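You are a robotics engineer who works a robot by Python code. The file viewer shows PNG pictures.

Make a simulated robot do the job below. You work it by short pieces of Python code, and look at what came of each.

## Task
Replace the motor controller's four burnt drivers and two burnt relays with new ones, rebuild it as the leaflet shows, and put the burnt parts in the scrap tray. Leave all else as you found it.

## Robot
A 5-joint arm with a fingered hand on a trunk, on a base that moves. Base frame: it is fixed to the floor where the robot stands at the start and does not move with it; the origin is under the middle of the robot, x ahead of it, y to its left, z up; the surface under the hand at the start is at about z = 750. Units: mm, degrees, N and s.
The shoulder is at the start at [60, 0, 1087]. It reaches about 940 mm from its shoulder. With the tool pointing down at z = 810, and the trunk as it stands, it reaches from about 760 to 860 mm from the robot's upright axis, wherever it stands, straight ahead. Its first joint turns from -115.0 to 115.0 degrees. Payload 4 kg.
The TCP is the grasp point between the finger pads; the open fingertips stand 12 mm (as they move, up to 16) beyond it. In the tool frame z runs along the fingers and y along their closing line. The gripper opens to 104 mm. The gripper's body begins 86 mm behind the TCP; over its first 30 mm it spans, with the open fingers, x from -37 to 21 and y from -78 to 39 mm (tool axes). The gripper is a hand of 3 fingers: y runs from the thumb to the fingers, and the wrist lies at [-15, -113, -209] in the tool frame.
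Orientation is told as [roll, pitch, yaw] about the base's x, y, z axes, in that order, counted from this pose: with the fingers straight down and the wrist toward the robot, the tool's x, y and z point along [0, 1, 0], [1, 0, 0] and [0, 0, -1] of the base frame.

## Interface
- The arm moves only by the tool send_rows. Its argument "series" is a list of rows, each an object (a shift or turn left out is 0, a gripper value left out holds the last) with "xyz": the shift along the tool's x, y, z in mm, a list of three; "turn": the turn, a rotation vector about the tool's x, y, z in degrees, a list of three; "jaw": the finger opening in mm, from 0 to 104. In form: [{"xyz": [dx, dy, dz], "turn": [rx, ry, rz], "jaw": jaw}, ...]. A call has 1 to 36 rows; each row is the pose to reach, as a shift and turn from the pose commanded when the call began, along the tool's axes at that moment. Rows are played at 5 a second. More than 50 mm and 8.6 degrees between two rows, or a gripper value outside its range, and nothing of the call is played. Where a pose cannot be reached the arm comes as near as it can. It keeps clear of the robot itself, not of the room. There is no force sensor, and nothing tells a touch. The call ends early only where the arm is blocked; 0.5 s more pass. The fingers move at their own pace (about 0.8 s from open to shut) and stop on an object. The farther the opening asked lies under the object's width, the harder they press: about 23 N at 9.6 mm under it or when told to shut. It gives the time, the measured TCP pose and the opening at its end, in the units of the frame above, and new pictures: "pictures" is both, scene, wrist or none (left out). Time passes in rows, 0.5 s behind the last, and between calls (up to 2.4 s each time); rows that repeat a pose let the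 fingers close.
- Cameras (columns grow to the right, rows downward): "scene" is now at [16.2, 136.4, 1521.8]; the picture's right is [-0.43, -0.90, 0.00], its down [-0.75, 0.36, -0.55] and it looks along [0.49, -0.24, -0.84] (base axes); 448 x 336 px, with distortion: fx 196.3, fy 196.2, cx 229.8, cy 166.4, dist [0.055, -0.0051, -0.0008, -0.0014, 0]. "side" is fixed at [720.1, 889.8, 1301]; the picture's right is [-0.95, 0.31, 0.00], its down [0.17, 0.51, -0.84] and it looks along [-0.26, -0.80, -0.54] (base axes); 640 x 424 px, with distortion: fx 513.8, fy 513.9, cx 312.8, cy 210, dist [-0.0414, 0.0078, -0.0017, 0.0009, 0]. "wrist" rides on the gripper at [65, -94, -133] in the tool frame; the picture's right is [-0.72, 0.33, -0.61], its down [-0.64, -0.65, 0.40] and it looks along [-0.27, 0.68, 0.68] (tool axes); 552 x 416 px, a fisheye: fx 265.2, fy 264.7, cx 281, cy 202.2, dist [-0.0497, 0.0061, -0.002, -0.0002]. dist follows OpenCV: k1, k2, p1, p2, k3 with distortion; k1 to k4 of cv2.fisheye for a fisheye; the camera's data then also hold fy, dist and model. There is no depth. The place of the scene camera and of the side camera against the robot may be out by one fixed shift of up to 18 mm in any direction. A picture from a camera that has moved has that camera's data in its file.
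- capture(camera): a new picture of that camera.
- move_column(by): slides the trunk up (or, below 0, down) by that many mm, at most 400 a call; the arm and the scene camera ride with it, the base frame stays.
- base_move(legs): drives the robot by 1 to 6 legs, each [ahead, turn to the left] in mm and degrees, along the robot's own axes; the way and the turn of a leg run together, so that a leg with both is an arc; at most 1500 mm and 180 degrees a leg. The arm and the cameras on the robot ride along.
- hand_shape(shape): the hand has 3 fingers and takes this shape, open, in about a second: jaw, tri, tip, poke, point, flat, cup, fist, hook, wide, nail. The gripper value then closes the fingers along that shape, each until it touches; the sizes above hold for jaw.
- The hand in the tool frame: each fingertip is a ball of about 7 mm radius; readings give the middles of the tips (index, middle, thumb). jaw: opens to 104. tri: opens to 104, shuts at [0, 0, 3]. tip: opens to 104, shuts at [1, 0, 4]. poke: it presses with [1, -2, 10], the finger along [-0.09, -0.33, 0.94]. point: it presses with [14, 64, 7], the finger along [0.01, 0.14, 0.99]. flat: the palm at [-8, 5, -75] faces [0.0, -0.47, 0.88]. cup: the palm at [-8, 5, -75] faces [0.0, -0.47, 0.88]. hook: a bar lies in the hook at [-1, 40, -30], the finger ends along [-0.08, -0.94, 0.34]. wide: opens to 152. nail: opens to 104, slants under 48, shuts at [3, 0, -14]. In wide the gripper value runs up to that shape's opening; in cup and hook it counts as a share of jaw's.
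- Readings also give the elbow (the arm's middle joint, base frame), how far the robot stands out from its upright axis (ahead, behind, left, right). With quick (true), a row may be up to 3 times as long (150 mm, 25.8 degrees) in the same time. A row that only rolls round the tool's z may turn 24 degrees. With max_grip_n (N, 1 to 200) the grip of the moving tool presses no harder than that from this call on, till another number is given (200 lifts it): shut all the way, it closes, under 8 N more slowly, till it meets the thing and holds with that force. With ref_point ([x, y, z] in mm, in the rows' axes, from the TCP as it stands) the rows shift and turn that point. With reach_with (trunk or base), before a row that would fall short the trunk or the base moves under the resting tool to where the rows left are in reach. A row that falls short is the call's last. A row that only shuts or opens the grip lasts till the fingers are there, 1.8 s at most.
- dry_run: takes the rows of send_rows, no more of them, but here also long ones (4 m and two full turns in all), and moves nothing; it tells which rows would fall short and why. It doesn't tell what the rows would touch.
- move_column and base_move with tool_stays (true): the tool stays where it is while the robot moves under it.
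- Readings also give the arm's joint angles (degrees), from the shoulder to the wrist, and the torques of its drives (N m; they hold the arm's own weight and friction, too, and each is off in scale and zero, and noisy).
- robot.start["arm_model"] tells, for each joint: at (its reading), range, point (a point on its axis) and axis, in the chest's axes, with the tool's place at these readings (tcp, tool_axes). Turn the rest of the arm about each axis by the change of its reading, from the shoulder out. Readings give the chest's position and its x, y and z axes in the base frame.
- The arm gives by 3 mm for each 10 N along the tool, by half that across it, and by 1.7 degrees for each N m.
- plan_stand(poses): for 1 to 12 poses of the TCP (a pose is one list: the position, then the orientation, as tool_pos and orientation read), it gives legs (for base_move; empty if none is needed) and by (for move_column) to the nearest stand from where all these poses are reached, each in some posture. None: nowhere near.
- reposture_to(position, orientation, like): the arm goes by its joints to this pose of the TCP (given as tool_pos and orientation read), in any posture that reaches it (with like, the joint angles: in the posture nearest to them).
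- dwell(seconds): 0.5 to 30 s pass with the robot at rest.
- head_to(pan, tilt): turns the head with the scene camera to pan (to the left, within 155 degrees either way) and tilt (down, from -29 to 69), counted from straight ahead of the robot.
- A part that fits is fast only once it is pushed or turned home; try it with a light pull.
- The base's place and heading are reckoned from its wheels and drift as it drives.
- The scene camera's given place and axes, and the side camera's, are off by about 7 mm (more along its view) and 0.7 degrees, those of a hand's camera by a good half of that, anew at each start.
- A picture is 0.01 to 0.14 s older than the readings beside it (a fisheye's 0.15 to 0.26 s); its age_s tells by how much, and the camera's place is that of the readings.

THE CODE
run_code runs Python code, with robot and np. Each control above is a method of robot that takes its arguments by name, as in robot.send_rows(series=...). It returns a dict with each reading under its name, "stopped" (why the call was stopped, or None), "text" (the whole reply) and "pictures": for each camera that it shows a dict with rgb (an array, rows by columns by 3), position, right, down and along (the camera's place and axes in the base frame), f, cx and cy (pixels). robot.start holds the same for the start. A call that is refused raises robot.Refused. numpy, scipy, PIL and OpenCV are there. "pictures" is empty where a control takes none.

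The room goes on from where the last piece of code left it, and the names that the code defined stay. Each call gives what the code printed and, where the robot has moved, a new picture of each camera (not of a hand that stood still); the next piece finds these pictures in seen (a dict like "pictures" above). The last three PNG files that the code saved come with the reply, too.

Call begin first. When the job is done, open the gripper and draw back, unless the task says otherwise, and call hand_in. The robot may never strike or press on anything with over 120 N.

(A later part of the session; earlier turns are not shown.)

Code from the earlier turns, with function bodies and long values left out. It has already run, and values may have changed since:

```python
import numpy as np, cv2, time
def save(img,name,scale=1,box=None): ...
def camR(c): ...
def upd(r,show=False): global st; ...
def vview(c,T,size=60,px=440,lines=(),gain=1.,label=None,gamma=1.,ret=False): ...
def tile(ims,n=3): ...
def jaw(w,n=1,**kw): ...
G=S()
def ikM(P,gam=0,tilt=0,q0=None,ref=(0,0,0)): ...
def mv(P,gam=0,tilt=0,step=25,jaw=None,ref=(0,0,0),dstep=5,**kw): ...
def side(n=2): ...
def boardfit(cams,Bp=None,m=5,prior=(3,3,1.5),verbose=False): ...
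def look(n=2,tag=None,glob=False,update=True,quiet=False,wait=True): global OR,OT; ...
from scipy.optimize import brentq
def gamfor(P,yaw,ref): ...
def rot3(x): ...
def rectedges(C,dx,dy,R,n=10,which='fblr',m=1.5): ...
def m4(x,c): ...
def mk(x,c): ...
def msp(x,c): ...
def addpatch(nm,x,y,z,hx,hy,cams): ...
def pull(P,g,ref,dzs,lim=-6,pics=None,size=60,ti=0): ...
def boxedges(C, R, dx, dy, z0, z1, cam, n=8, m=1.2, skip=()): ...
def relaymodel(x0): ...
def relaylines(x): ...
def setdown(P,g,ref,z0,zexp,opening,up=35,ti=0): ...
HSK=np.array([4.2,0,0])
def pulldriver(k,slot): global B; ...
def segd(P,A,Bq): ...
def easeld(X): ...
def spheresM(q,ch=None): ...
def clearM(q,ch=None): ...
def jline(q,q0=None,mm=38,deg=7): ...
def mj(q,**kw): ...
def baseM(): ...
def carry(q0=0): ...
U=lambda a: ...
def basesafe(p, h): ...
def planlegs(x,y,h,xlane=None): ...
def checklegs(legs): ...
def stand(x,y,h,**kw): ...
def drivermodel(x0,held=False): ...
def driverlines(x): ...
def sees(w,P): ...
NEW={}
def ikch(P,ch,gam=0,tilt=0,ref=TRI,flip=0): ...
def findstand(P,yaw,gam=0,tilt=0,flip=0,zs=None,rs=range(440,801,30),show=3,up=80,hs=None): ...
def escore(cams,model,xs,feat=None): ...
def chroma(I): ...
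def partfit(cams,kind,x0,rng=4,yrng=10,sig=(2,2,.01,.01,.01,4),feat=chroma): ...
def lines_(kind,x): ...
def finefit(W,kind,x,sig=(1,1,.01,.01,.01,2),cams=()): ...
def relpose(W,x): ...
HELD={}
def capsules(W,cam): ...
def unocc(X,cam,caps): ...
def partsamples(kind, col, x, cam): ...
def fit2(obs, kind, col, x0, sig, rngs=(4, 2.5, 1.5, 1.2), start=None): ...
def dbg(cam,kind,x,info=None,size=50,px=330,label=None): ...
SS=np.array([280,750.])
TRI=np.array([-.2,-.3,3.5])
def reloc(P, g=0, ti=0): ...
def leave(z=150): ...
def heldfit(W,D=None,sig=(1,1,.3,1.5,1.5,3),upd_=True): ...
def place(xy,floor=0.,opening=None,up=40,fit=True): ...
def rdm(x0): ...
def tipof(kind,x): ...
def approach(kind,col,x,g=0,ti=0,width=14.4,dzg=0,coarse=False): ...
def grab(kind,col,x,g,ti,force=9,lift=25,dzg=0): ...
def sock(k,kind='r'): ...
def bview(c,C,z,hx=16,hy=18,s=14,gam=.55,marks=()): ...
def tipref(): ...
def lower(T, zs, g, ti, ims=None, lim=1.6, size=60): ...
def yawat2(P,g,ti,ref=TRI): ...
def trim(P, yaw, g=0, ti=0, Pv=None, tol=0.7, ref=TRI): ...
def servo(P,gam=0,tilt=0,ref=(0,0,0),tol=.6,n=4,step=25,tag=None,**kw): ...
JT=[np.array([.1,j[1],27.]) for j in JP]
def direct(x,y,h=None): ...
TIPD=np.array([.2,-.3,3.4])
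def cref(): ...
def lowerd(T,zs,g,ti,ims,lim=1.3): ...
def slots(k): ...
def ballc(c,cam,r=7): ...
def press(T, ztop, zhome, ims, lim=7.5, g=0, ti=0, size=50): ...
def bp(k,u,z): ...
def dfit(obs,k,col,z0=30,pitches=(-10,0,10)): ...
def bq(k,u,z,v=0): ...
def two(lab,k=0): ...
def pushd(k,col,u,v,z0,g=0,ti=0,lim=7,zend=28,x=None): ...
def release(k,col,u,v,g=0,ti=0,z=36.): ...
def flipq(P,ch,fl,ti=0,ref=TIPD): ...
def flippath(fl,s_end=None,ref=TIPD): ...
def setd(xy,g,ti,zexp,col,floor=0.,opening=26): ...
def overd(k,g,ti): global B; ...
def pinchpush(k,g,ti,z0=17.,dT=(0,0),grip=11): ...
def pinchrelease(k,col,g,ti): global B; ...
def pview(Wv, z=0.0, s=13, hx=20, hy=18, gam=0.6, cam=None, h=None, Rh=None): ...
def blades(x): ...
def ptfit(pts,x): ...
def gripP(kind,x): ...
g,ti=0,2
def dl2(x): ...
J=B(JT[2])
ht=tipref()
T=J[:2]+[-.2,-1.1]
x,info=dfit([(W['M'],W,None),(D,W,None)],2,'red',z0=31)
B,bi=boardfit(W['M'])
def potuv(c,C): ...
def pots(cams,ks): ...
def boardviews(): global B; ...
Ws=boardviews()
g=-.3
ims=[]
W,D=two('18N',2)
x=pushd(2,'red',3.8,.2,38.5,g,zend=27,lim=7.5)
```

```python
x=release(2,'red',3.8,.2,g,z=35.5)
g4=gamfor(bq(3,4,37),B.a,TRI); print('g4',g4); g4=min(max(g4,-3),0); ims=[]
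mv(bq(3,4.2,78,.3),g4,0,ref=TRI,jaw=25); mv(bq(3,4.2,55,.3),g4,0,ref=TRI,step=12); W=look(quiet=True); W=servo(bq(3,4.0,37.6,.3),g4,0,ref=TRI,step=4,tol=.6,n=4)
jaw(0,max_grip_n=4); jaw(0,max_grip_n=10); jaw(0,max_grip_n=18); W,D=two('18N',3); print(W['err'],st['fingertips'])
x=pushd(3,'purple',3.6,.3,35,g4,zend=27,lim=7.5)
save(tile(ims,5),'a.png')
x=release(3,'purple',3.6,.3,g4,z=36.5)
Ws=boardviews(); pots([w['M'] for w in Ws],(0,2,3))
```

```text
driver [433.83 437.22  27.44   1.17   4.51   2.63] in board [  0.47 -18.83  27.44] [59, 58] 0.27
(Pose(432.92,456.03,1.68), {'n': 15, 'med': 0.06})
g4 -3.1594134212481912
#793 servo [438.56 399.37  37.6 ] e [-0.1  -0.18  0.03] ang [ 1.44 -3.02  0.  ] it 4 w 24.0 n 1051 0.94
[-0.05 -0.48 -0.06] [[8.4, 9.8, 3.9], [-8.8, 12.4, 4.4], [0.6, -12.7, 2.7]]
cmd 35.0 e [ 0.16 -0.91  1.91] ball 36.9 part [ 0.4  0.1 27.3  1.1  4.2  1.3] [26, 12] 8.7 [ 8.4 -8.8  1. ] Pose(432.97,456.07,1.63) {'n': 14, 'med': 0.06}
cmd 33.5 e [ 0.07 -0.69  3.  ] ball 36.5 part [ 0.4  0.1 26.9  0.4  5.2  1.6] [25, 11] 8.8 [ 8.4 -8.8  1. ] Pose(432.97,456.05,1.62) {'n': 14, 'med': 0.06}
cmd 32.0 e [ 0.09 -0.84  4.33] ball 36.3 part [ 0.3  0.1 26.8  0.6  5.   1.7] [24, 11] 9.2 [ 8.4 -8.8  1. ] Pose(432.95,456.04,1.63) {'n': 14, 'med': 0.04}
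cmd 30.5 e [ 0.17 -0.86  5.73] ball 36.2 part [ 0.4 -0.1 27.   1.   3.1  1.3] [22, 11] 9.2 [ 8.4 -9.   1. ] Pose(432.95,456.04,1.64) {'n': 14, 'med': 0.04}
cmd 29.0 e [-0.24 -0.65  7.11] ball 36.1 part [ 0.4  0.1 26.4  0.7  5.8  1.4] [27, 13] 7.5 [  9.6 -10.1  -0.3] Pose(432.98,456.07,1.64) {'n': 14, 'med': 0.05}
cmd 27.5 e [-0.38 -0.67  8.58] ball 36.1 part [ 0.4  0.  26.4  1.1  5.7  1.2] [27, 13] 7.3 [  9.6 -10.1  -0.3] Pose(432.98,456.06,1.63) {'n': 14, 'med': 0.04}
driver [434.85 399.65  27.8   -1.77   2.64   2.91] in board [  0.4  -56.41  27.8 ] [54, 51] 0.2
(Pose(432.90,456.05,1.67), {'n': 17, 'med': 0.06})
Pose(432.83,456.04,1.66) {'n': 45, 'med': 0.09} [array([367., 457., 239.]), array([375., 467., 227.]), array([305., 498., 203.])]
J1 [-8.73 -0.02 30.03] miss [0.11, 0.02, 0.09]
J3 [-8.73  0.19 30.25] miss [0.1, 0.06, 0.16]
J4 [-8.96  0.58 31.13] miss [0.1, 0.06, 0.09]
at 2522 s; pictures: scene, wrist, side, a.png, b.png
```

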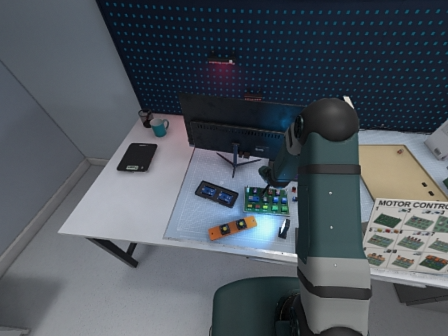

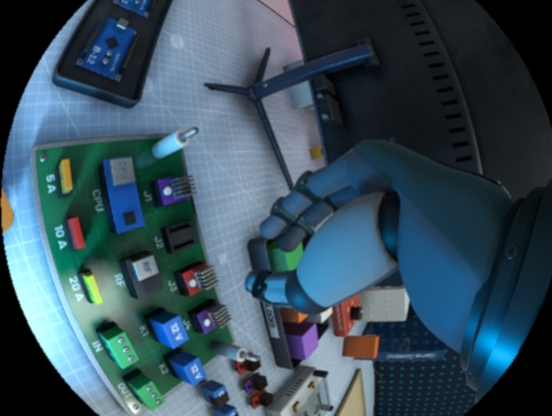

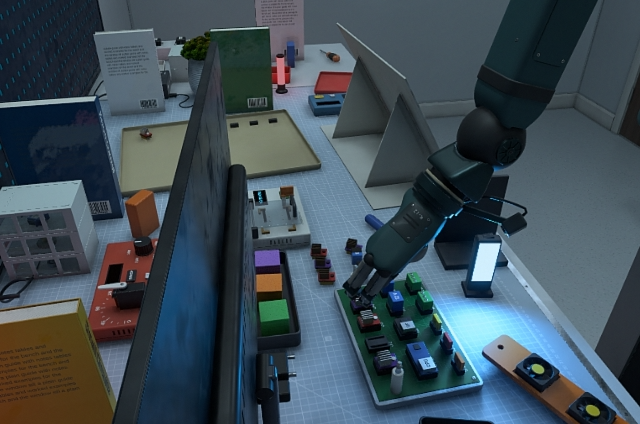

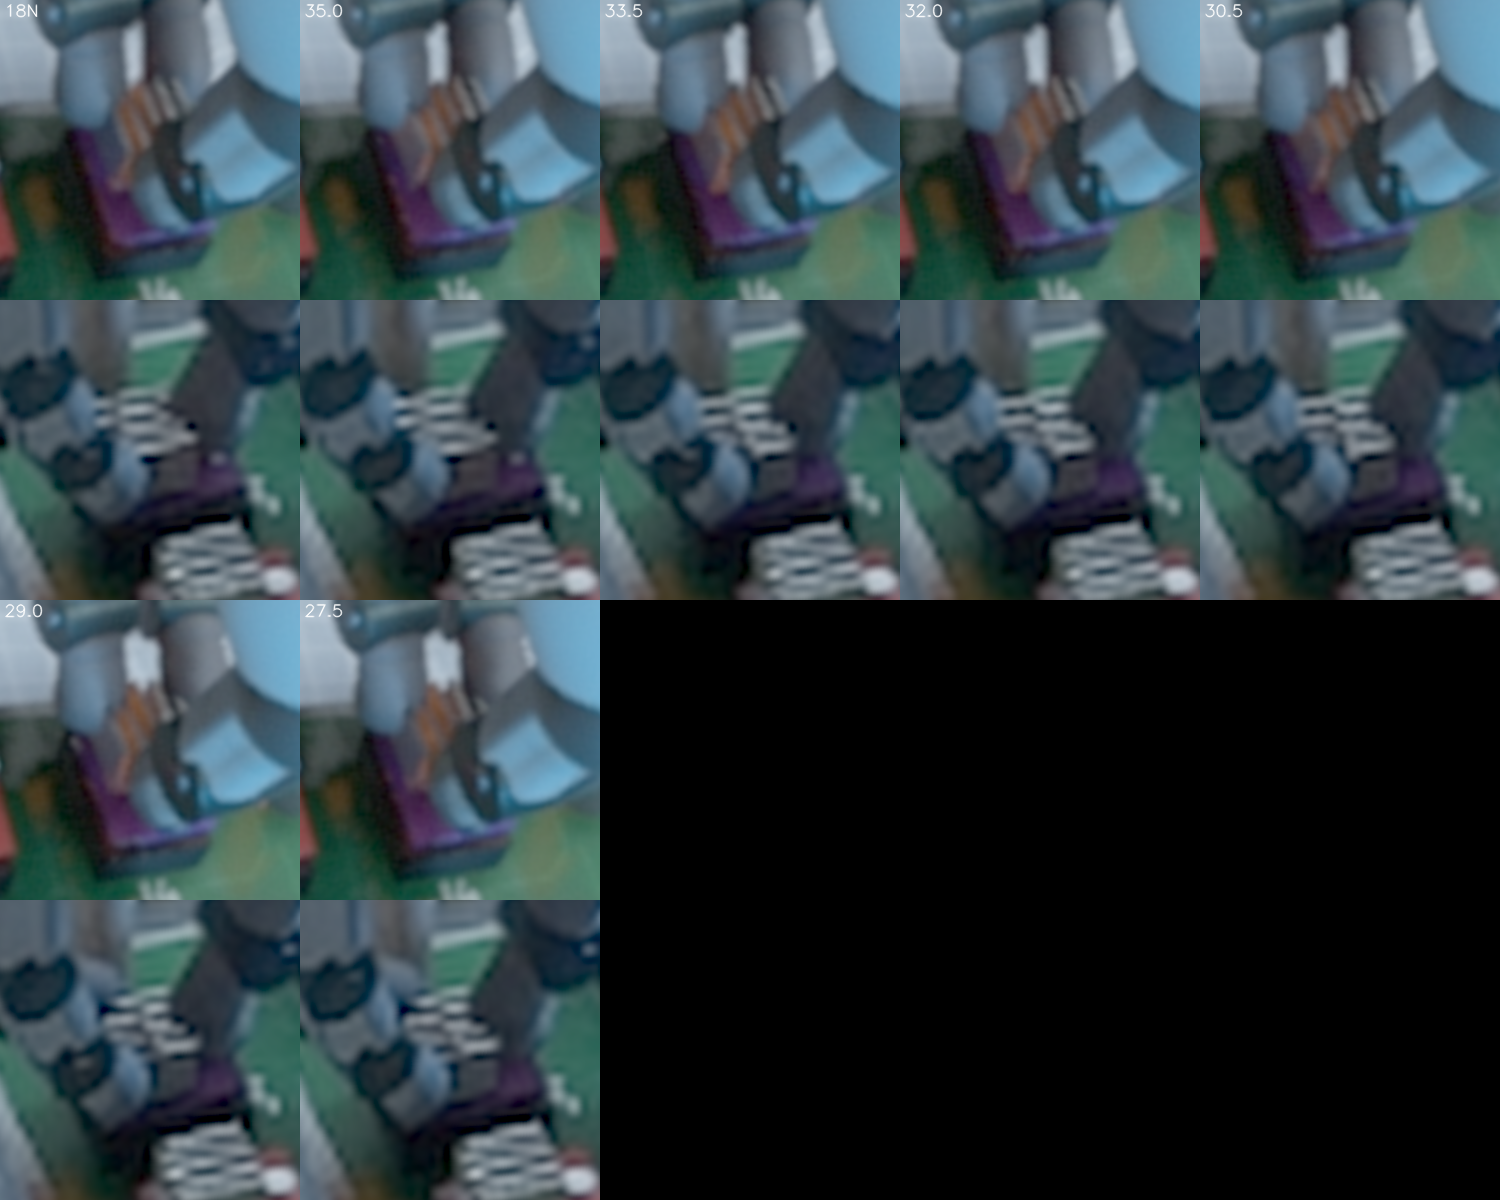

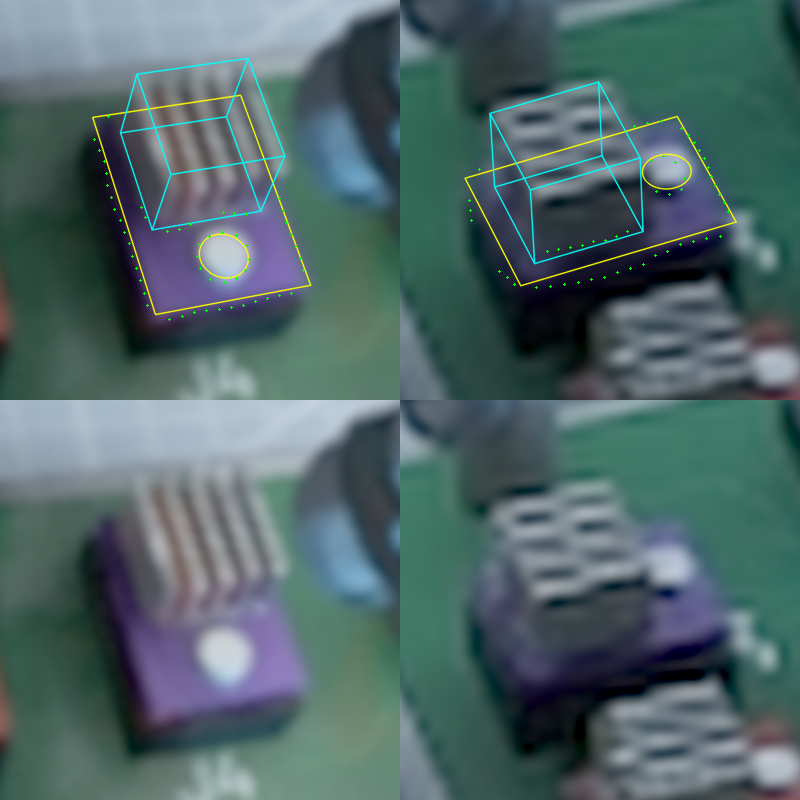

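```python
xR=NEW['R2'].copy(); xR[2]=13.6; P=gripP('d',xR)
for gg in (10,13,16,20):
    print('gam',gg); findstand(P,xR[5],gam=gg,tilt=2,rs=range(720,801,15),hs=[0,10],show=3,up=60)
```

```text
gam 10
   795 424 [ 75.9 117.2   0. ] (52, 'easel', 27) 41 [ 2. 96.  0. 21.  0. 23. 16.] -32.2
   780 424 [ 88.3 108.8   0. ] (83, 'easel', 26) 31 [ 2. 88.  0. 37.  0. 15. 16.] -32.2
   795 424 [ 76.8 106.7  10. ] (52, 'easel', 27) 22 [ 2. 96.  0. 21.  0. 23. 16.] -32.2
gam 13
   780 424 [62.8 65.3  0. ] (85, 'easel', 27) 52 [ 2. 87.  0. 40.  0. 13. 20.] -28.5
   795 424 [49.9 72.9  0. ] (58, 'easel', 28) 63 [ 2. 93.  0. 26.  0. 19. 20.] -28.6
   795 424 [50.8 62.5 10. ] (58, 'easel', 28) 47 [ 2. 93.  0. 26.  0. 19. 20.] -28.6
gam 16
   750 424 [68.   8.7  0. ] (107, 'white', 3) 48 [ 2. 79.  0. 57.  0.  2. 24.] -24.9
   765 424 [54.6 15.6  0. ] (101, 'easel', 26) 59 [ 2. 82.  0. 50.  0.  6. 24.] -24.9
   780 424 [41.2 22.4  0. ] (87, 'easel', 27) 71 [ 2. 86.  0. 42.  0. 10. 24.] -25.0
gam 20
   735 424 [ 59.5 -50.4   0. ] (100, 'green', 8) 55 [ 3. 77.  0. 64.  0. -4. 30.] -20.4
   750 424 [ 45.7 -44.5   0. ] (100, 'green', 8) 67 [ 2. 79.  0. 59.  0. -1. 30.] -20.5
   750 424 [ 46.6 -54.9  10. ] (100, 'green', 8) 52 [ 2. 79.  0. 59.  0. -1. 30.] -20.5
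at 2522 s; pictures: none, as the robot has not moved
```

```python
mv([400,450,140],0,0,ref=TRI); upd(robot.hand_shape(shape='tip')); jaw(26); carry(15); stand(48,18,0); W=reloc([560,-120,180]); print(basesafe(baseM()[:2],baseM()[2]),clearM(G.q))
gF=brentq(lambda g:yawat2(P,g,2,TIPD)-xR[5],5,25); print('gam',gF,ikM(P,gF,2,ref=TIPD),clearM(ikM(P,gF,2,ref=TIPD)))
mv([700,-230,150],gF,2,ref=TIPD); W=look(); mv(P+[0,0,75],gF,2,ref=TIPD); W=look(n=3); print(clearM(G.q))
x,info=partfit([W['M']],'d',xR,rng=4,yrng=6); x,info=fit2([(W['M'],W,None)],'d','red',x,[2,2,.1,.01,.01,4]); print(x,info['n'],info['med'])
save(tile([dbg(W['M'],'d',x,info,size=60,px=500),vview(W['M'],xR[:3],200,500,gamma=.7)],2),'a.png')
```

```text
legs [[-66.7, 0.0], [0.0, -97.1], [377.3, 0.0], [0.0, 90.0], [263.0, 0.0]] (79, 'easel', 0) 65 [48. 18.  0.]
global (np.float64(-0.19999999999999662), array([-5. ,  5.7]), [array([3. , 1.4, 1.5, 1.5, 1.4], dtype=float32), array([1.8, 3.2, 1.8, 1.9, 1.9], dtype=float32)], np.float64(0.0172), 52642)
#805 tool [ 561.97 -117.99  183.46] ang [-18.3    0.32  -0.2 ] err [ 0.01 -0.02  0.04] w 27.6 | n 1402 0.102 0.96 [-0.54  1.01 -0.64 -0.01 -0.1  -0.06]
base [51.73 10.25  1.01]
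63 (156, 'easel', 8)
gam 16.376838842066018 [27.78 82.38  0.   50.29  0.    5.57 24.92] (102, 'easel', 26)
#806 tool [ 697.52 -234.65  152.01] ang [-44.76  16.11   2.21] err [-1.81 -3.7  -1.2 ] w 27.6 | n 1071 0.126 0.97 [-0.34  1.01 -0.3   0.    0.02 -0.01]
#807 tool [ 805.99 -307.7   104.23] ang [-46.9   16.59   1.94] err [-1.54  0.25  2.22] w 27.6 | n 1002 0.071 1.0 [-0.18  1.25  0.34 -0.1  -0.05  0.04]
(111, 'white', 3)
[ 807.11 -305.6    13.6    -0.     -0.    -47.4 ] [55] 0.12
at 2551 s; pictures: scene, wrist, side, a.png
```

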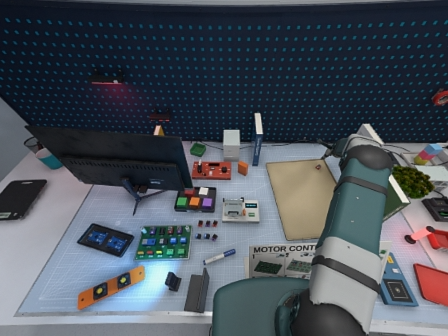

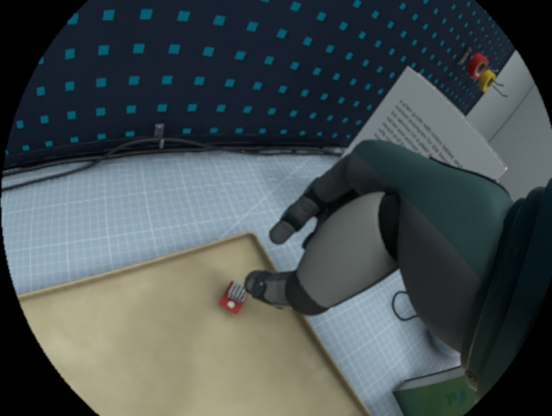

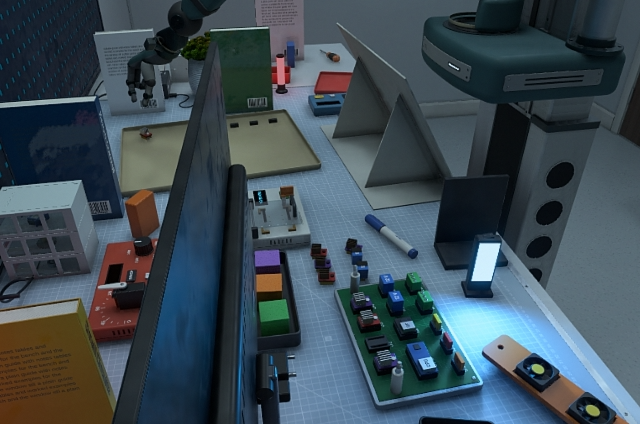

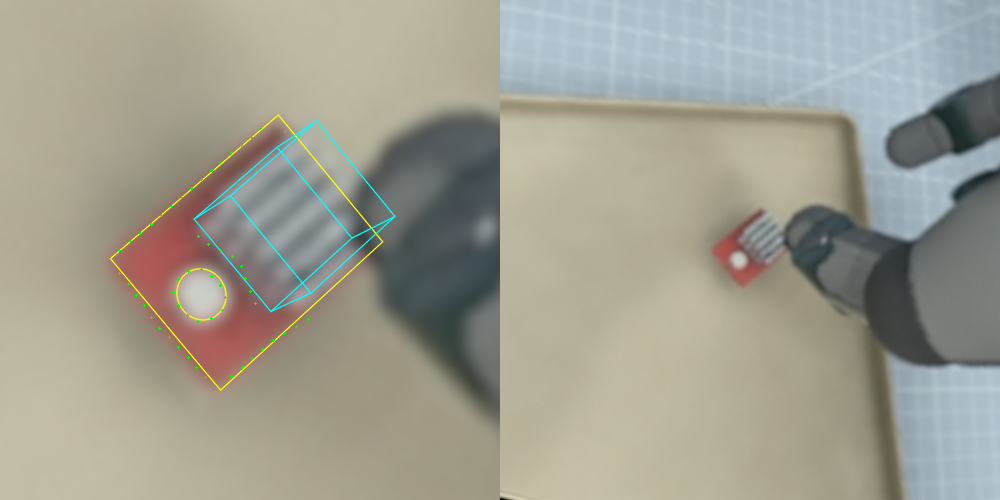

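```python
gF=16.8
xR,ims=approach('d','red',x,gF,2,width=14.4,dzg=-.3)
ims+=grab('d','red',xR,gF,2,force=7,dzg=-.3)
save(tile(ims,2),'a.png'); print(st['fingertips'])
```

```text
part [ 807.07 -305.82   13.58   -0.     -0.    -48.04] [51, 34] 0.2 hand yaw -47.01663410979002 (109, 'white', 3)
#810 servo [ 809.61 -308.65   36.48] e [0.67 0.26 0.57] ang [-47.31  16.97   1.91] it 1 w 25.3 n 806 1.0
part [ 807.35 -306.38   13.58   -0.     -0.    -48.22] [17] 0.07
#812 servo [ 809.88 -309.22   23.48] e [-0.29 -0.34 -0.15] ang [-46.83  16.6    2.34] it 1 w 25.3 n 754 0.99
tips [[20.3, -0.8, 0.1], [-5.2, -23.7, 45.4], [-21.1, -0.8, 0.5]] (100, 'easel', 26)
gripped [ 808.26 -307.04   13.59    0.2    -0.37  -46.92] d [ 0.91 -0.66  0.01  0.2  -0.37  1.3 ] [19] 0.09 11.6 [[0.9, 12.0, 3.9], [-7.8, -2.9, -54.9], [-0.5, -16.1, 4.0]]
held [ 806.05 -306.07   40.56    0.22   -0.48  -46.79] d [-0.58  0.34 -0.01  0.01 -0.77  0.44] [19] 0.07
in hand [-2.08 -4.01 13.06] yaw off 0.3563061353222565 11.9
[[0.9, 12.0, 3.9], [-7.8, -2.9, -54.9], [0.1, -16.2, 2.9]]
at 2562 s; pictures: scene, wrist, side, a.png
```

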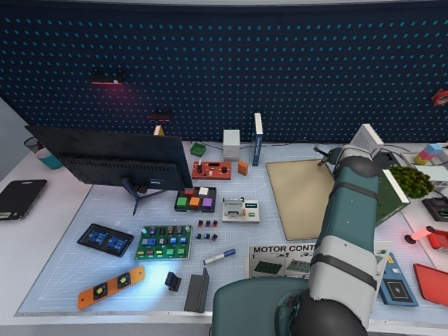

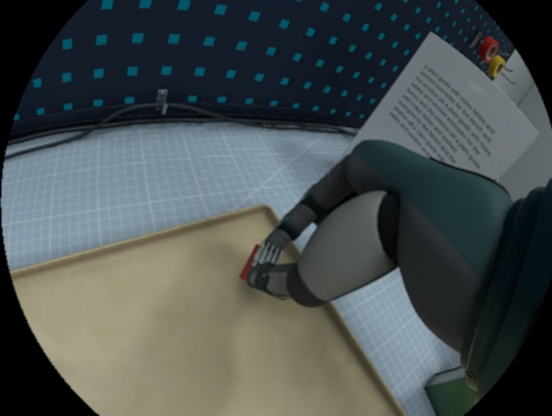

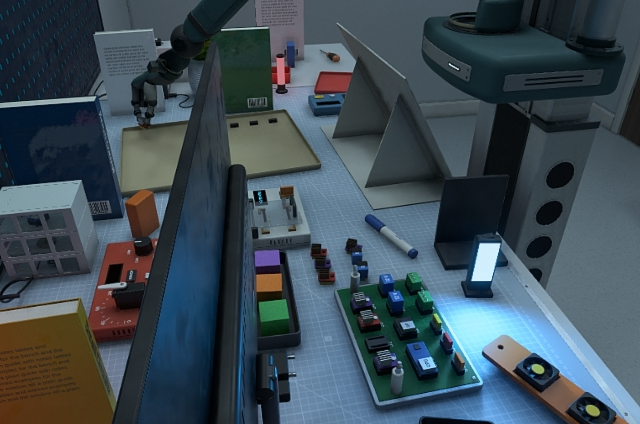

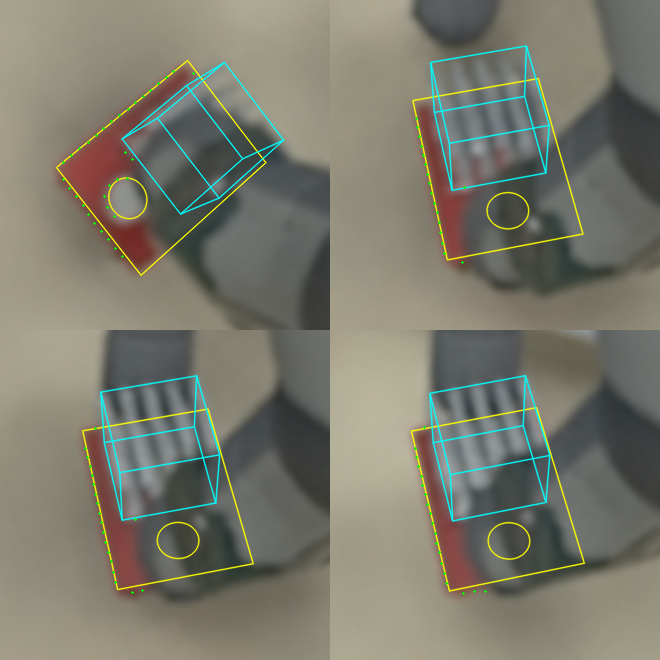

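```python
mv([790,-295,120],gF,2,ref=TIPD); mv([600,-150,200],gF,2,ref=TIPD); carry()
s=findstand([*SS,21],40.5,gam=gF,tilt=2,rs=range(500,621,30),hs=[0]); 
stand(-25,245,0); W=reloc([*SS,150],gF,2); print(yawat2([*SS,21],gF,2,TIPD),st['gripper_width'],clearM(G.q))
mv([*SS,55],gF,2,ref=TIPD,step=20); W=look(n=4); x,info=heldfit(W,upd_=False); save(tile([dbg(W['M'],'d',x,info),pview(W,s=8.25,hx=20,hy=20)],2),'a.png')
```

```text
500 424 [  1.8 300.1   0. ] (195, 'lamp', 8) 105 [  3.  59.   0. 119.   0. -40.  26.] 64.1
   530 424 [-13.  273.9   0. ] (195, 'lamp', 8) 117 [  3.  60.   0. 113.   0. -35.  26.] 63.9
   560 424 [-27.7 247.7   0. ] (195, 'lamp', 8) 130 [  3.  61.   0. 108.   0. -31.  26.] 63.8
legs [[-266.8, 0.0], [0.0, 89.0], [239.4, 0.0], [0.0, -90.0], [190.0, 0.0]] (94, 'monitor', 1) 89 [-25. 245.  -0.]
global (np.float64(0.7000000000000046), array([ 4.7, -2.1]), [array([1.1, 0.7, 0.4, 0.1, 0.6], dtype=float32), array([1.4, 0.5, 0.4, 0.7, 0.8], dtype=float32)], np.float64(0.0056), 114361)
#815 tool [277.21 754.85 155.39] ang [40.98 16.69  2.21] err [-0.01 -0.06 -0.11] w 8.7 | n 674 0.094 0.99 [-0.53 -0.63 -1.02  0.13 -0.14 -0.05]
base [-29.69 248.23   1.42]
40.157621991593984 8.7 (229, 'monitor', 3)
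#816 tool [277.29 748.22  55.29] ang [40.37 16.96  2.37] err [-3.61 -1.   -2.92] w 8.7 | n 297 0.107 0.97 [ 0.55  0.65  0.3  -0.   -0.06 -0.08]
held [273.07 748.12  42.02   0.63  -0.4   40.69] d [-0.4   0.76 -0.02  0.07  0.79 -0.04] [20] 0.07
at 2591 s; pictures: scene, wrist, side, a.png
```

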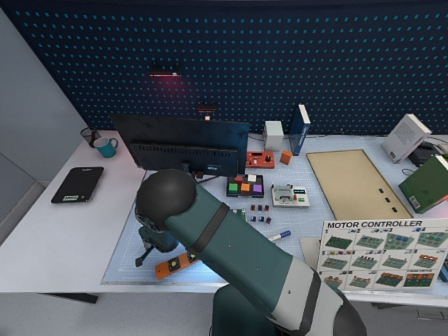

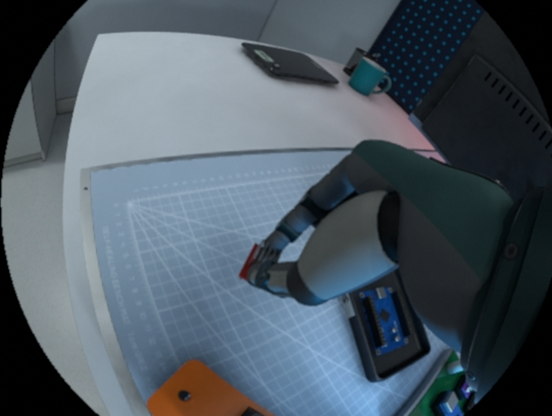

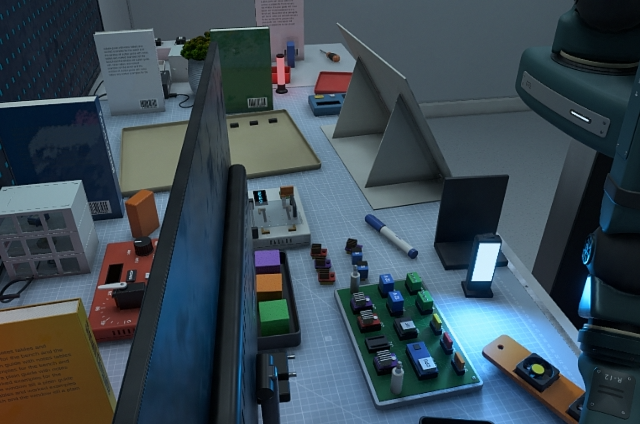

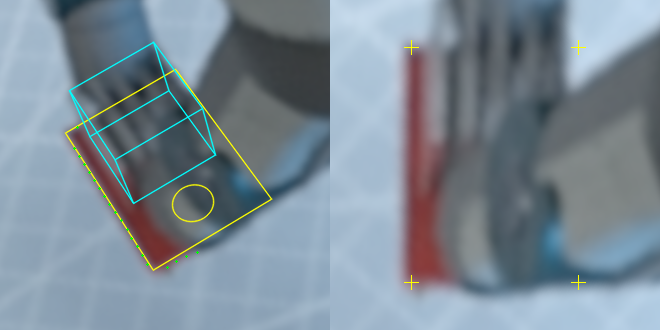

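```python
xR,ims=setd(SS,gF,2,19.8,'red'); save(tile(ims,2),'a.png')
```

```text
#818 servo [280.  750.   26.8] e [ 0.51 -0.86  0.63] ang [39.88 16.9   1.96] it 2 w 8.7 n 271 0.99
  cmd 21.8 at 20.86
  cmd 20.3 at 19.37
  cmd 19.0 at 19.28
  cmd 17.8 at 18.87
  cmd 16.8 at 18.75
placed [278.56 750.8   10.49  -0.     0.    40.83] d [ 0.62  2.08 -0.11 -0.    0.    0.6 ] [32, 50] 0.22
at 2604 s; pictures: scene, wrist, side, a.png
```

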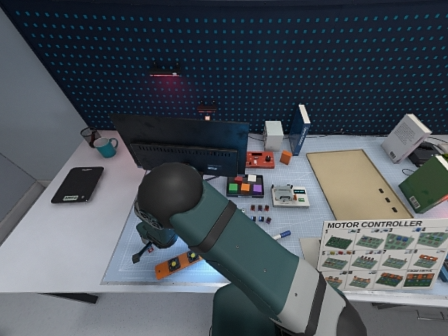

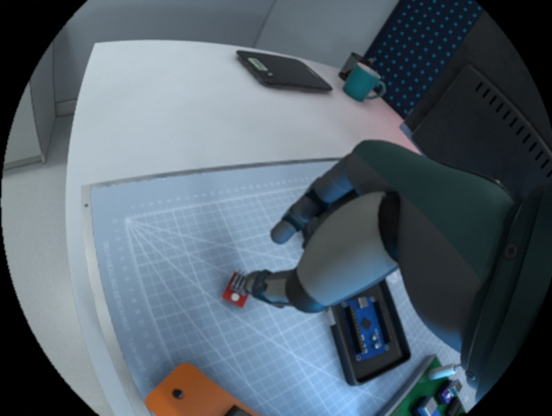

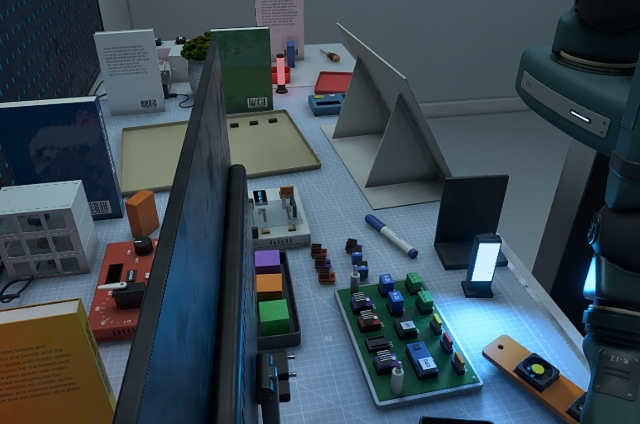

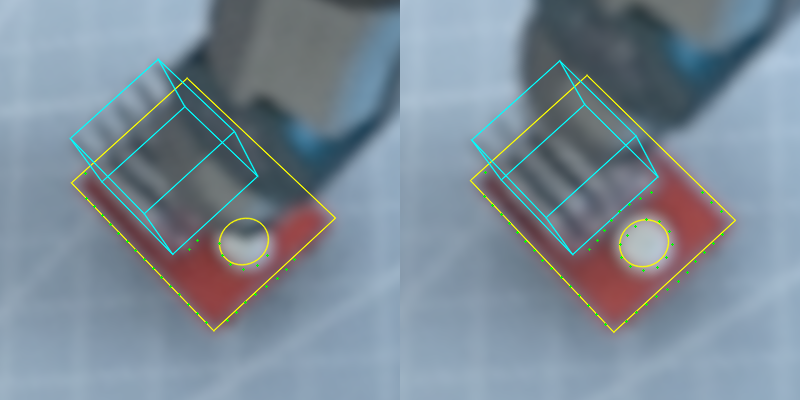

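```python
mv([*SS,150],0,0,ref=TIPD); carry(); stand(-112,446,0); W=reloc([380,500,150],0,2); B,bi=boardfit(W['M']); print(B,bi); J=B(JT[1]+HSK)
trim([*J[:2],37],B.a,0,2.5,Pv=[380,500,150],ref=TIPD)
print(yawat2(gripP('d',xR),0,0,TIPD),xR[5],'J2',yawat2([*J[:2],37],0,2.5,TIPD))
```

```text
legs [[-185.4, 0.0], [0.0, 88.6], [202.4, 0.0], [0.0, -90.0], [103.0, 0.0]] (128, 'monitor', 1) 140 [-112.  446.   -0.]
global (np.float64(0.4000000000000039), array([-1.2, -4.9]), [array([3. , 1.5, 1.7, 1.3, 1.4], dtype=float32), array([3.6, 1.9, 2. , 2.1, 1.9], dtype=float32)], np.float64(0.0177), 60297)
#826 tool [382.09 501.15 149.54] ang [ 5.19 -0.09  2.14] err [ 0.   -0.03 -0.  ] w 26.1 | n 1608 0.126 0.97 [-0.16  0.15 -0.21 -0.02 -0.05 -0.06]
base [-99.64 449.    -0.58]
Pose(433.11,456.07,1.63) {'n': 18, 'med': 0.11}
yaw ok 0.27103429081230956
41.479602594054484 40.8349592453362 J2 1.3612422487481173
at 2626 s; pictures: scene, wrist, side
```

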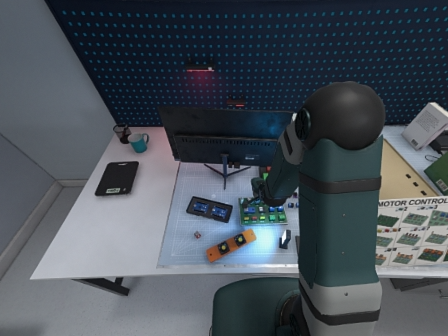

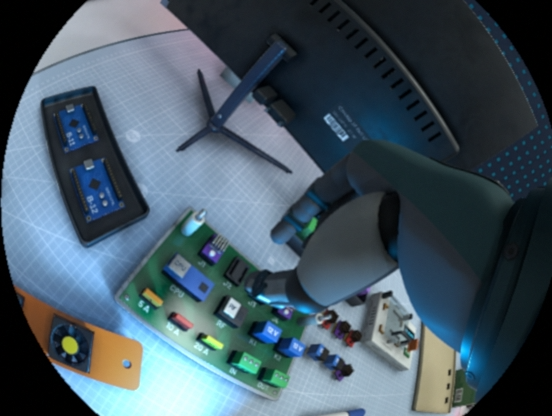

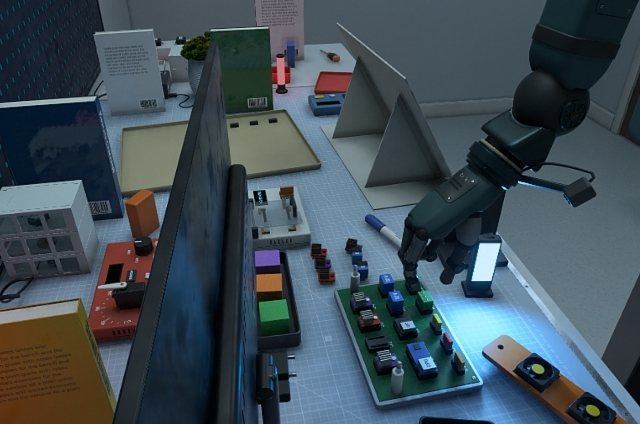

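```python
g=0; mv([300,700,140],0,0,ref=TIPD); look(quiet=True)
xR,ims=approach('d','red',xR,g,0,width=14.4)
ims+=grab('d','red',xR,g,0,force=7); save(tile(ims,2),'b.png')
leave(120); mv([380,540,120],g,0,ref=TIPD); look(quiet=True); ti=2
W,x0,x=overd(1,g,ti); D=side(8); J=B(JT[1])
ims=[vview(c,x0[:3]-[0,0,5],50,520,gamma=.5,gain=1.2,lines=l) for c in (W['M'],D) for l in ([],dl2(x0)+slots(1))]
save(tile(ims,2),'a.png')
```

```text
part [278.74 750.5   10.47   0.     0.    40.53] [54, 47] 0.33 hand yaw 41.51483922635592 (234, 'monitor', 3)
#831 servo [281.63 752.97  33.67] e [ 0.53 -0.26 -0.07] ang [41.42 -0.01 -0.03] it 2 w 26.1 n 326 0.98
part [278.4  750.35  10.46   0.     0.    40.51] [29] 0.16
tips [[20.3, -0.2, -0.7], [-3.8, -9.4, 50.1], [-20.9, 0.0, -0.9]] (234, 'monitor', 3)
gripped [279.6  751.23  10.46  -0.19   3.58  40.77] d [ 1.2   0.89 -0.   -0.19  3.58  0.26] [32] 0.2 13.5 [[0.5, 13.5, 3.9], [-8.0, -1.8, -57.9], [-0.4, -12.9, 3.2]]
held [279.69 751.37  35.96  -0.35   4.23  40.14] d [-0.11 -0.07 -0.04 -0.16  0.7  -0.65] [32] 0.22
in hand [ 0.3  -2.69 13.29] yaw off -1.2941812517695155 13.5
Pose(432.87,456.04,1.66) {'n': 14, 'med': 0.06}
held [433.1  475.    50.19  -0.19   2.62   0.23] d [-0.06  0.12  0.44  0.11  0.75  0.26] [31, 29] 0.3
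before [433.16 474.88  49.75  -0.3    1.87  -0.03] tip [432.62 474.96  39.6 ] [432.42 475.05  27.  ] [1.26 0.01 2.33] [ 0.42 -2.73 12.84] [ 0.3  -2.69 13.29] [0.23 0.25 0.43 1.48 1.51 1.08] (76, 'monitor', 1)
at 2649 s; pictures: scene, wrist, side, b.png, a.png
```

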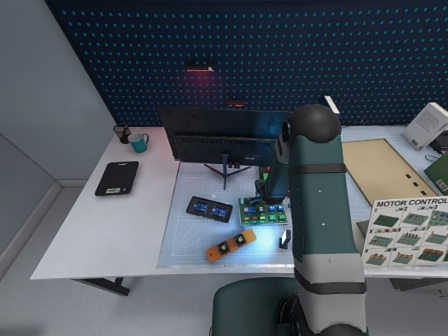

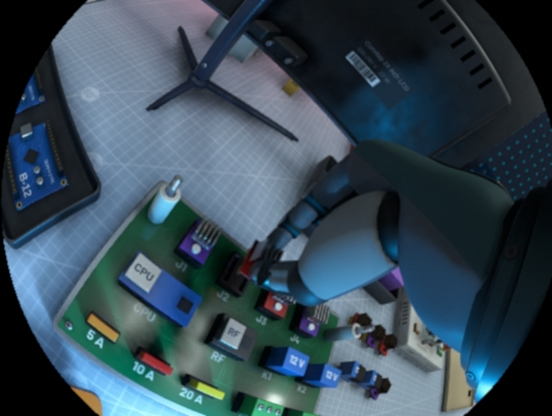

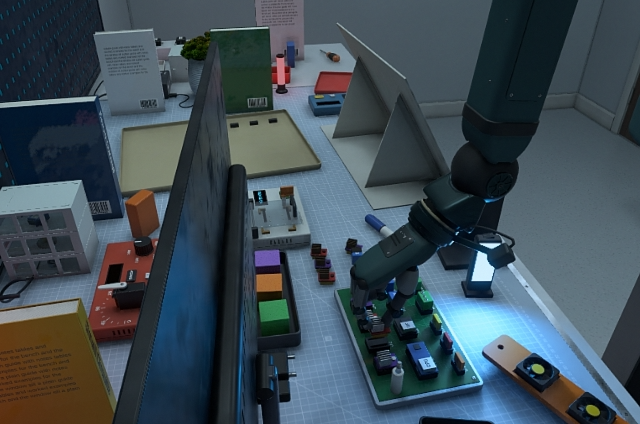

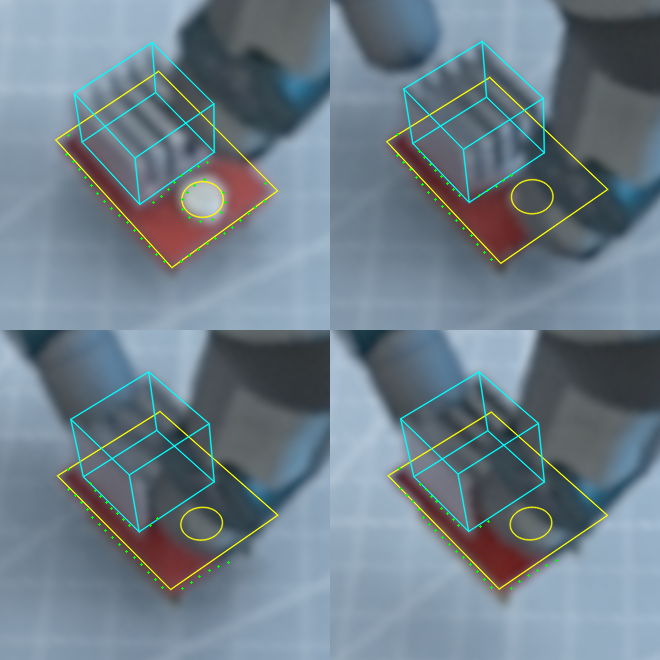

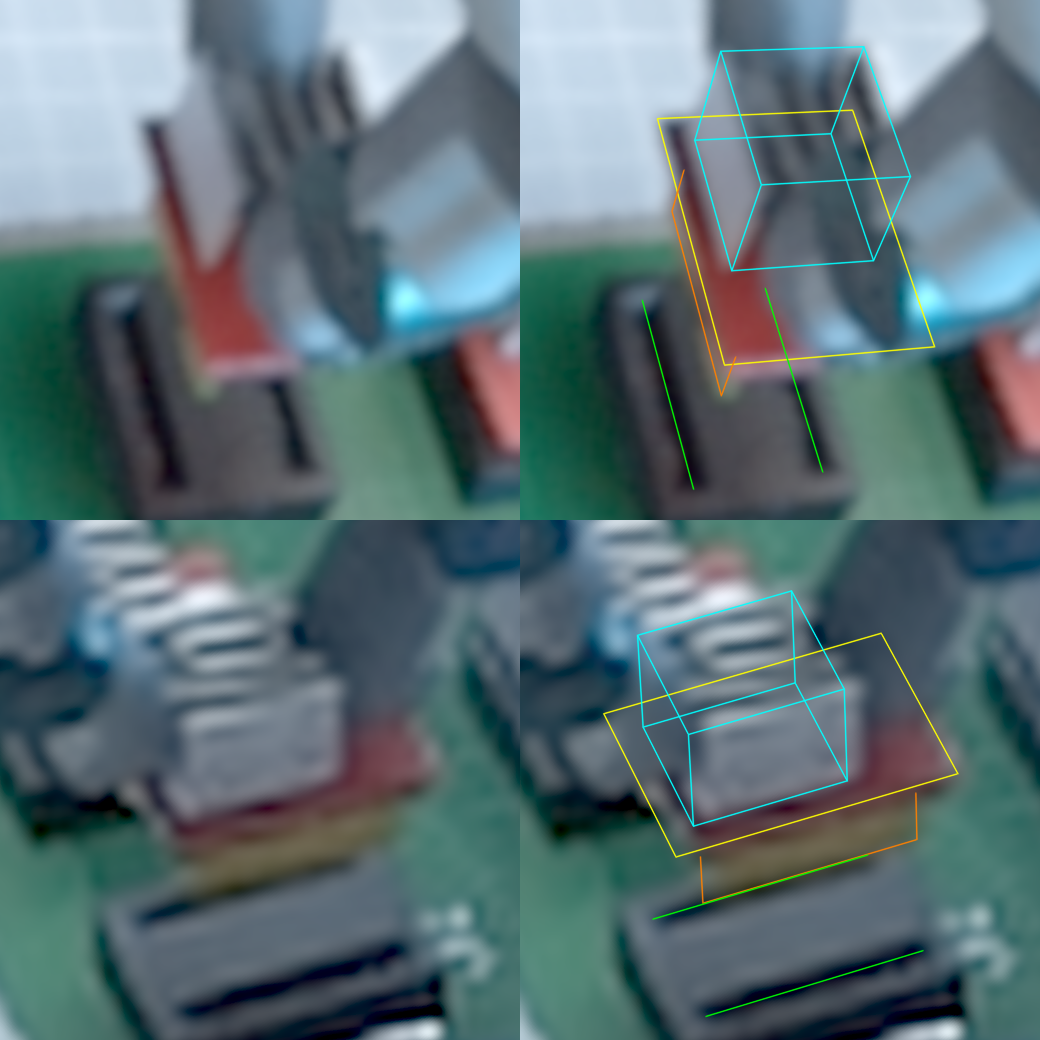

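```python
HELD['h'],HELD['R']=relpose(W,x0+[-.8,-.05,.5,0,-2,.3]); ht=tipref(); J=B(JT[1]); g,ti=-.8,2
W=servo(np.array([*J[:2],27.5]),g,ti,ref=ht,tol=(.45,.4,1),n=6,step=4)
def lower2(T,zs,g,ti,ims,lim=1.9):
    # as lowerd, but the free steps (above 24) still correct the sideways offset
    for z in zs:
        W,x=lowerd(T,[z],g,ti,ims,lim=9); e=W['p']+W['R']@tipref()-[*T,z]
        if z>23.5: G.dp=G.dp+e*[.6,.6,.4]
        elif e[2]>lim: break
    return W,x
ims=[]; W,x=lower2(J[:2],[26,24.5,22.8,21.3,19.8,18.3],g,ti,ims)
save(tile(ims,6),'a.png',.8)
```

```text
#840 servo [432.42 475.05  27.5 ] e [ 0.18 -0.04  0.22] ang [ 2.47 -0.83  2.29] it 3 w 13.6 n 1270 0.99
cmd 26.0 hand e [ 0.2   0.08 -0.13] at 25.9 part [433.2 475.5  37.   -1.3   3.5   2.1] w 13.4 Pose(432.84,456.07,1.66) 14
cmd 24.5 hand e [-0.17 -0.21 -0.03] at 24.5 part [433.4 475.2  35.4  -1.5   1.1   4.7] w 12.1 Pose(432.86,456.04,1.67) 14
cmd 22.8 hand e [-0.11 -0.    0.49] at 23.3 part [433.4 475.2  34.1  -1.3   3.    3.3] w 12.2 Pose(432.86,456.03,1.67) 14
cmd 21.3 hand e [0.29 0.07 1.32] at 22.6 part [433.6 475.2  33.3  -1.1   5.    2.3] w 12.5 Pose(432.85,456.07,1.66) 14
cmd 19.8 hand e [ 0.32 -0.7   2.03] at 21.8 part [433.3 475.   32.9  -1.    2.2   1.2] w 13.5 Pose(432.87,456.03,1.66) 14
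at 2658 s; pictures: scene, wrist, side, a.png
```

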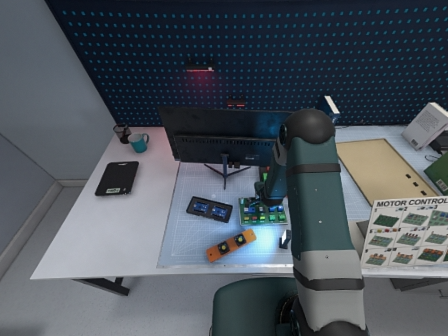

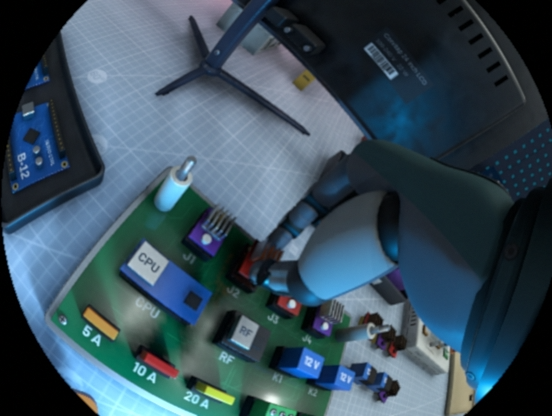

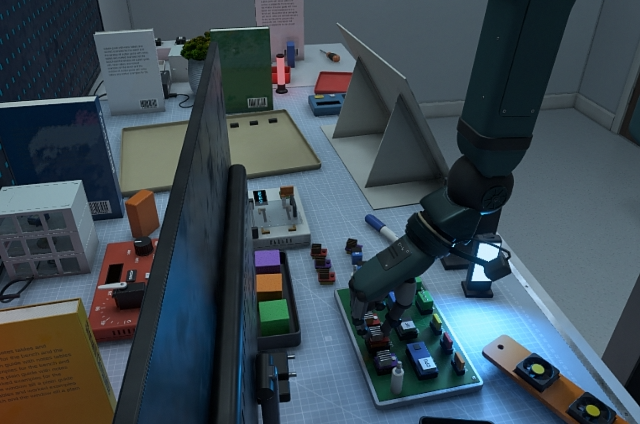

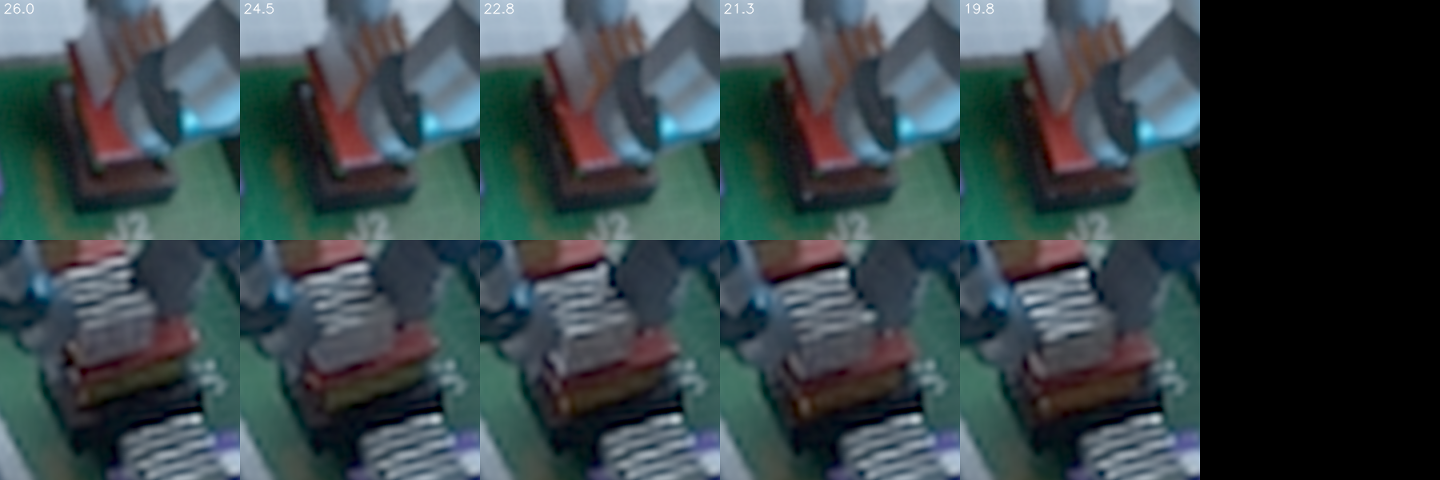

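```python
jaw(0,max_grip_n=10); ims=[]; W,x=lowerd(J[:2]+[-.4,.3],[18.5,17.2,16,14.8],g,ti,ims,lim=4.5); print(st['fingertips'])
save(np.hstack(ims),'a.png')
```

```text
cmd 18.5 hand e [ 0.44 -0.68  3.12] at 21.6 part [433.4 474.9  32.6  -1.    2.3   1.2] w 11.7 Pose(432.85,456.07,1.67) 14
cmd 17.2 hand e [ 0.23 -0.52  3.98] at 21.2 part [433.2 475.2  32.3  -0.8   1.3   2.9] w 11.8 Pose(432.83,456.03,1.66) 14
cmd 16.0 hand e [ 0.25 -0.5   5.1 ] at 21.1 part [433.3 475.4  32.2  -0.9   1.5   3.9] w 11.8 Pose(432.84,456.06,1.67) 14
[[0.7, 12.3, 3.7], [-8.0, -1.8, -57.9], [0.4, -13.0, 2.5]]
at 2661 s; pictures: scene, wrist, side, a.png
```

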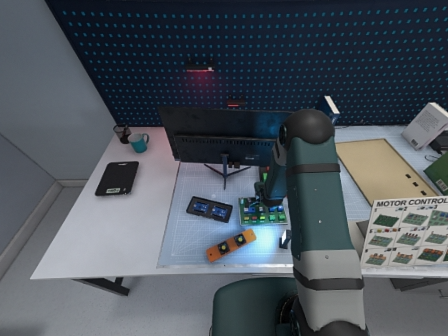

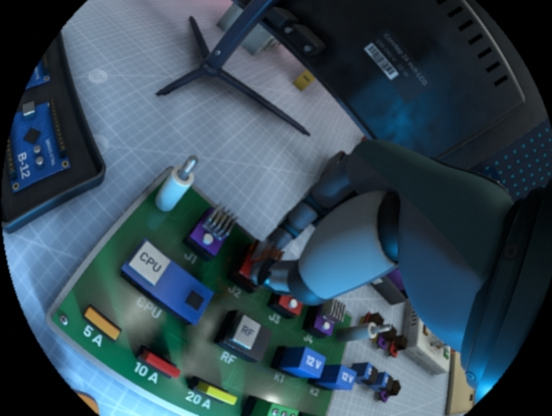

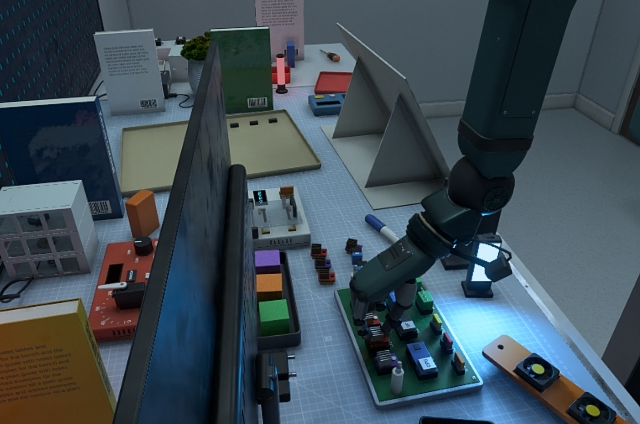

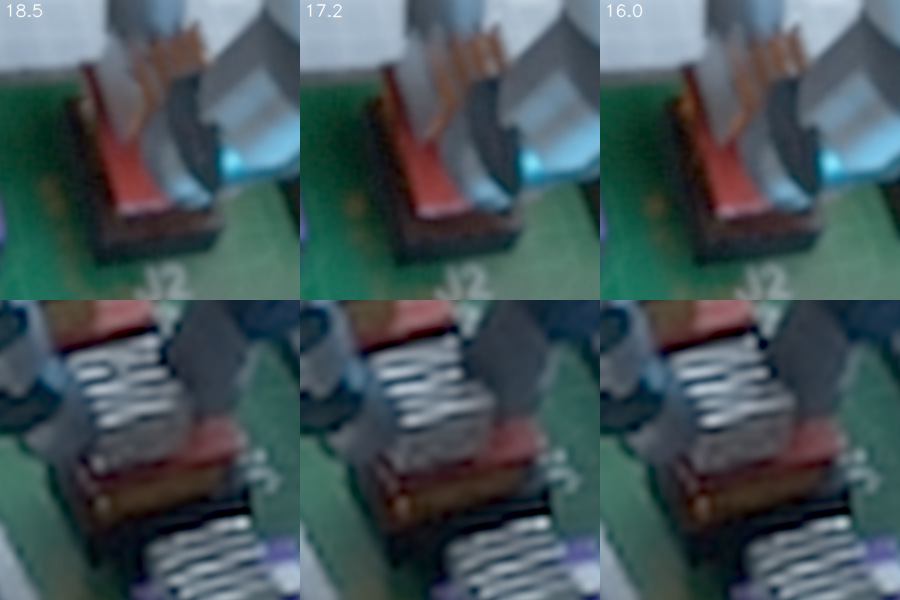

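```python
ht=tipref(); mv([*(J[:2]+[-.4,.3]),22.],g,ti,ref=ht,step=3); ims=[]; W,x=lowerd(J[:2]+[-1.7,.4],[22.3,20.8,19.3,18,16.7],g,ti,ims,lim=3.6); print(st['fingertips'])
save(np.hstack(ims),'a.png')
```

```text
cmd 22.3 hand e [0.94 0.38 1.29] at 23.6 part [432.8 475.8  34.   -1.7   2.6   2.8] w 11.3 Pose(432.84,456.04,1.66) 14
cmd 20.8 hand e [ 1.05 -0.6   1.51] at 22.3 part [432.7 475.2  33.3  -1.4   1.7   2.7] w 11.3 Pose(432.84,456.04,1.66) 14
cmd 19.3 hand e [0.88 0.04 2.41] at 21.7 part [432.9 475.8  32.6  -1.    1.9   4.2] w 11.3 Pose(432.84,456.05,1.66) 14
cmd 18.0 hand e [0.9  0.07 3.05] at 21.0 part [432.9 475.5  31.9  -1.3   1.9   3.4] w 11.3 Pose(432.85,456.05,1.66) 14
cmd 16.7 hand e [0.57 0.04 3.5 ] at 20.2 part [432.8 476.2  31.8  -1.    0.5   4.8] w 11.4 Pose(432.81,456.08,1.66) 14
[[0.7, 12.3, 3.7], [-8.0, -1.8, -57.9], [-0.3, -12.1, 3.0]]
at 2668 s; pictures: scene, wrist, side, a.png
```

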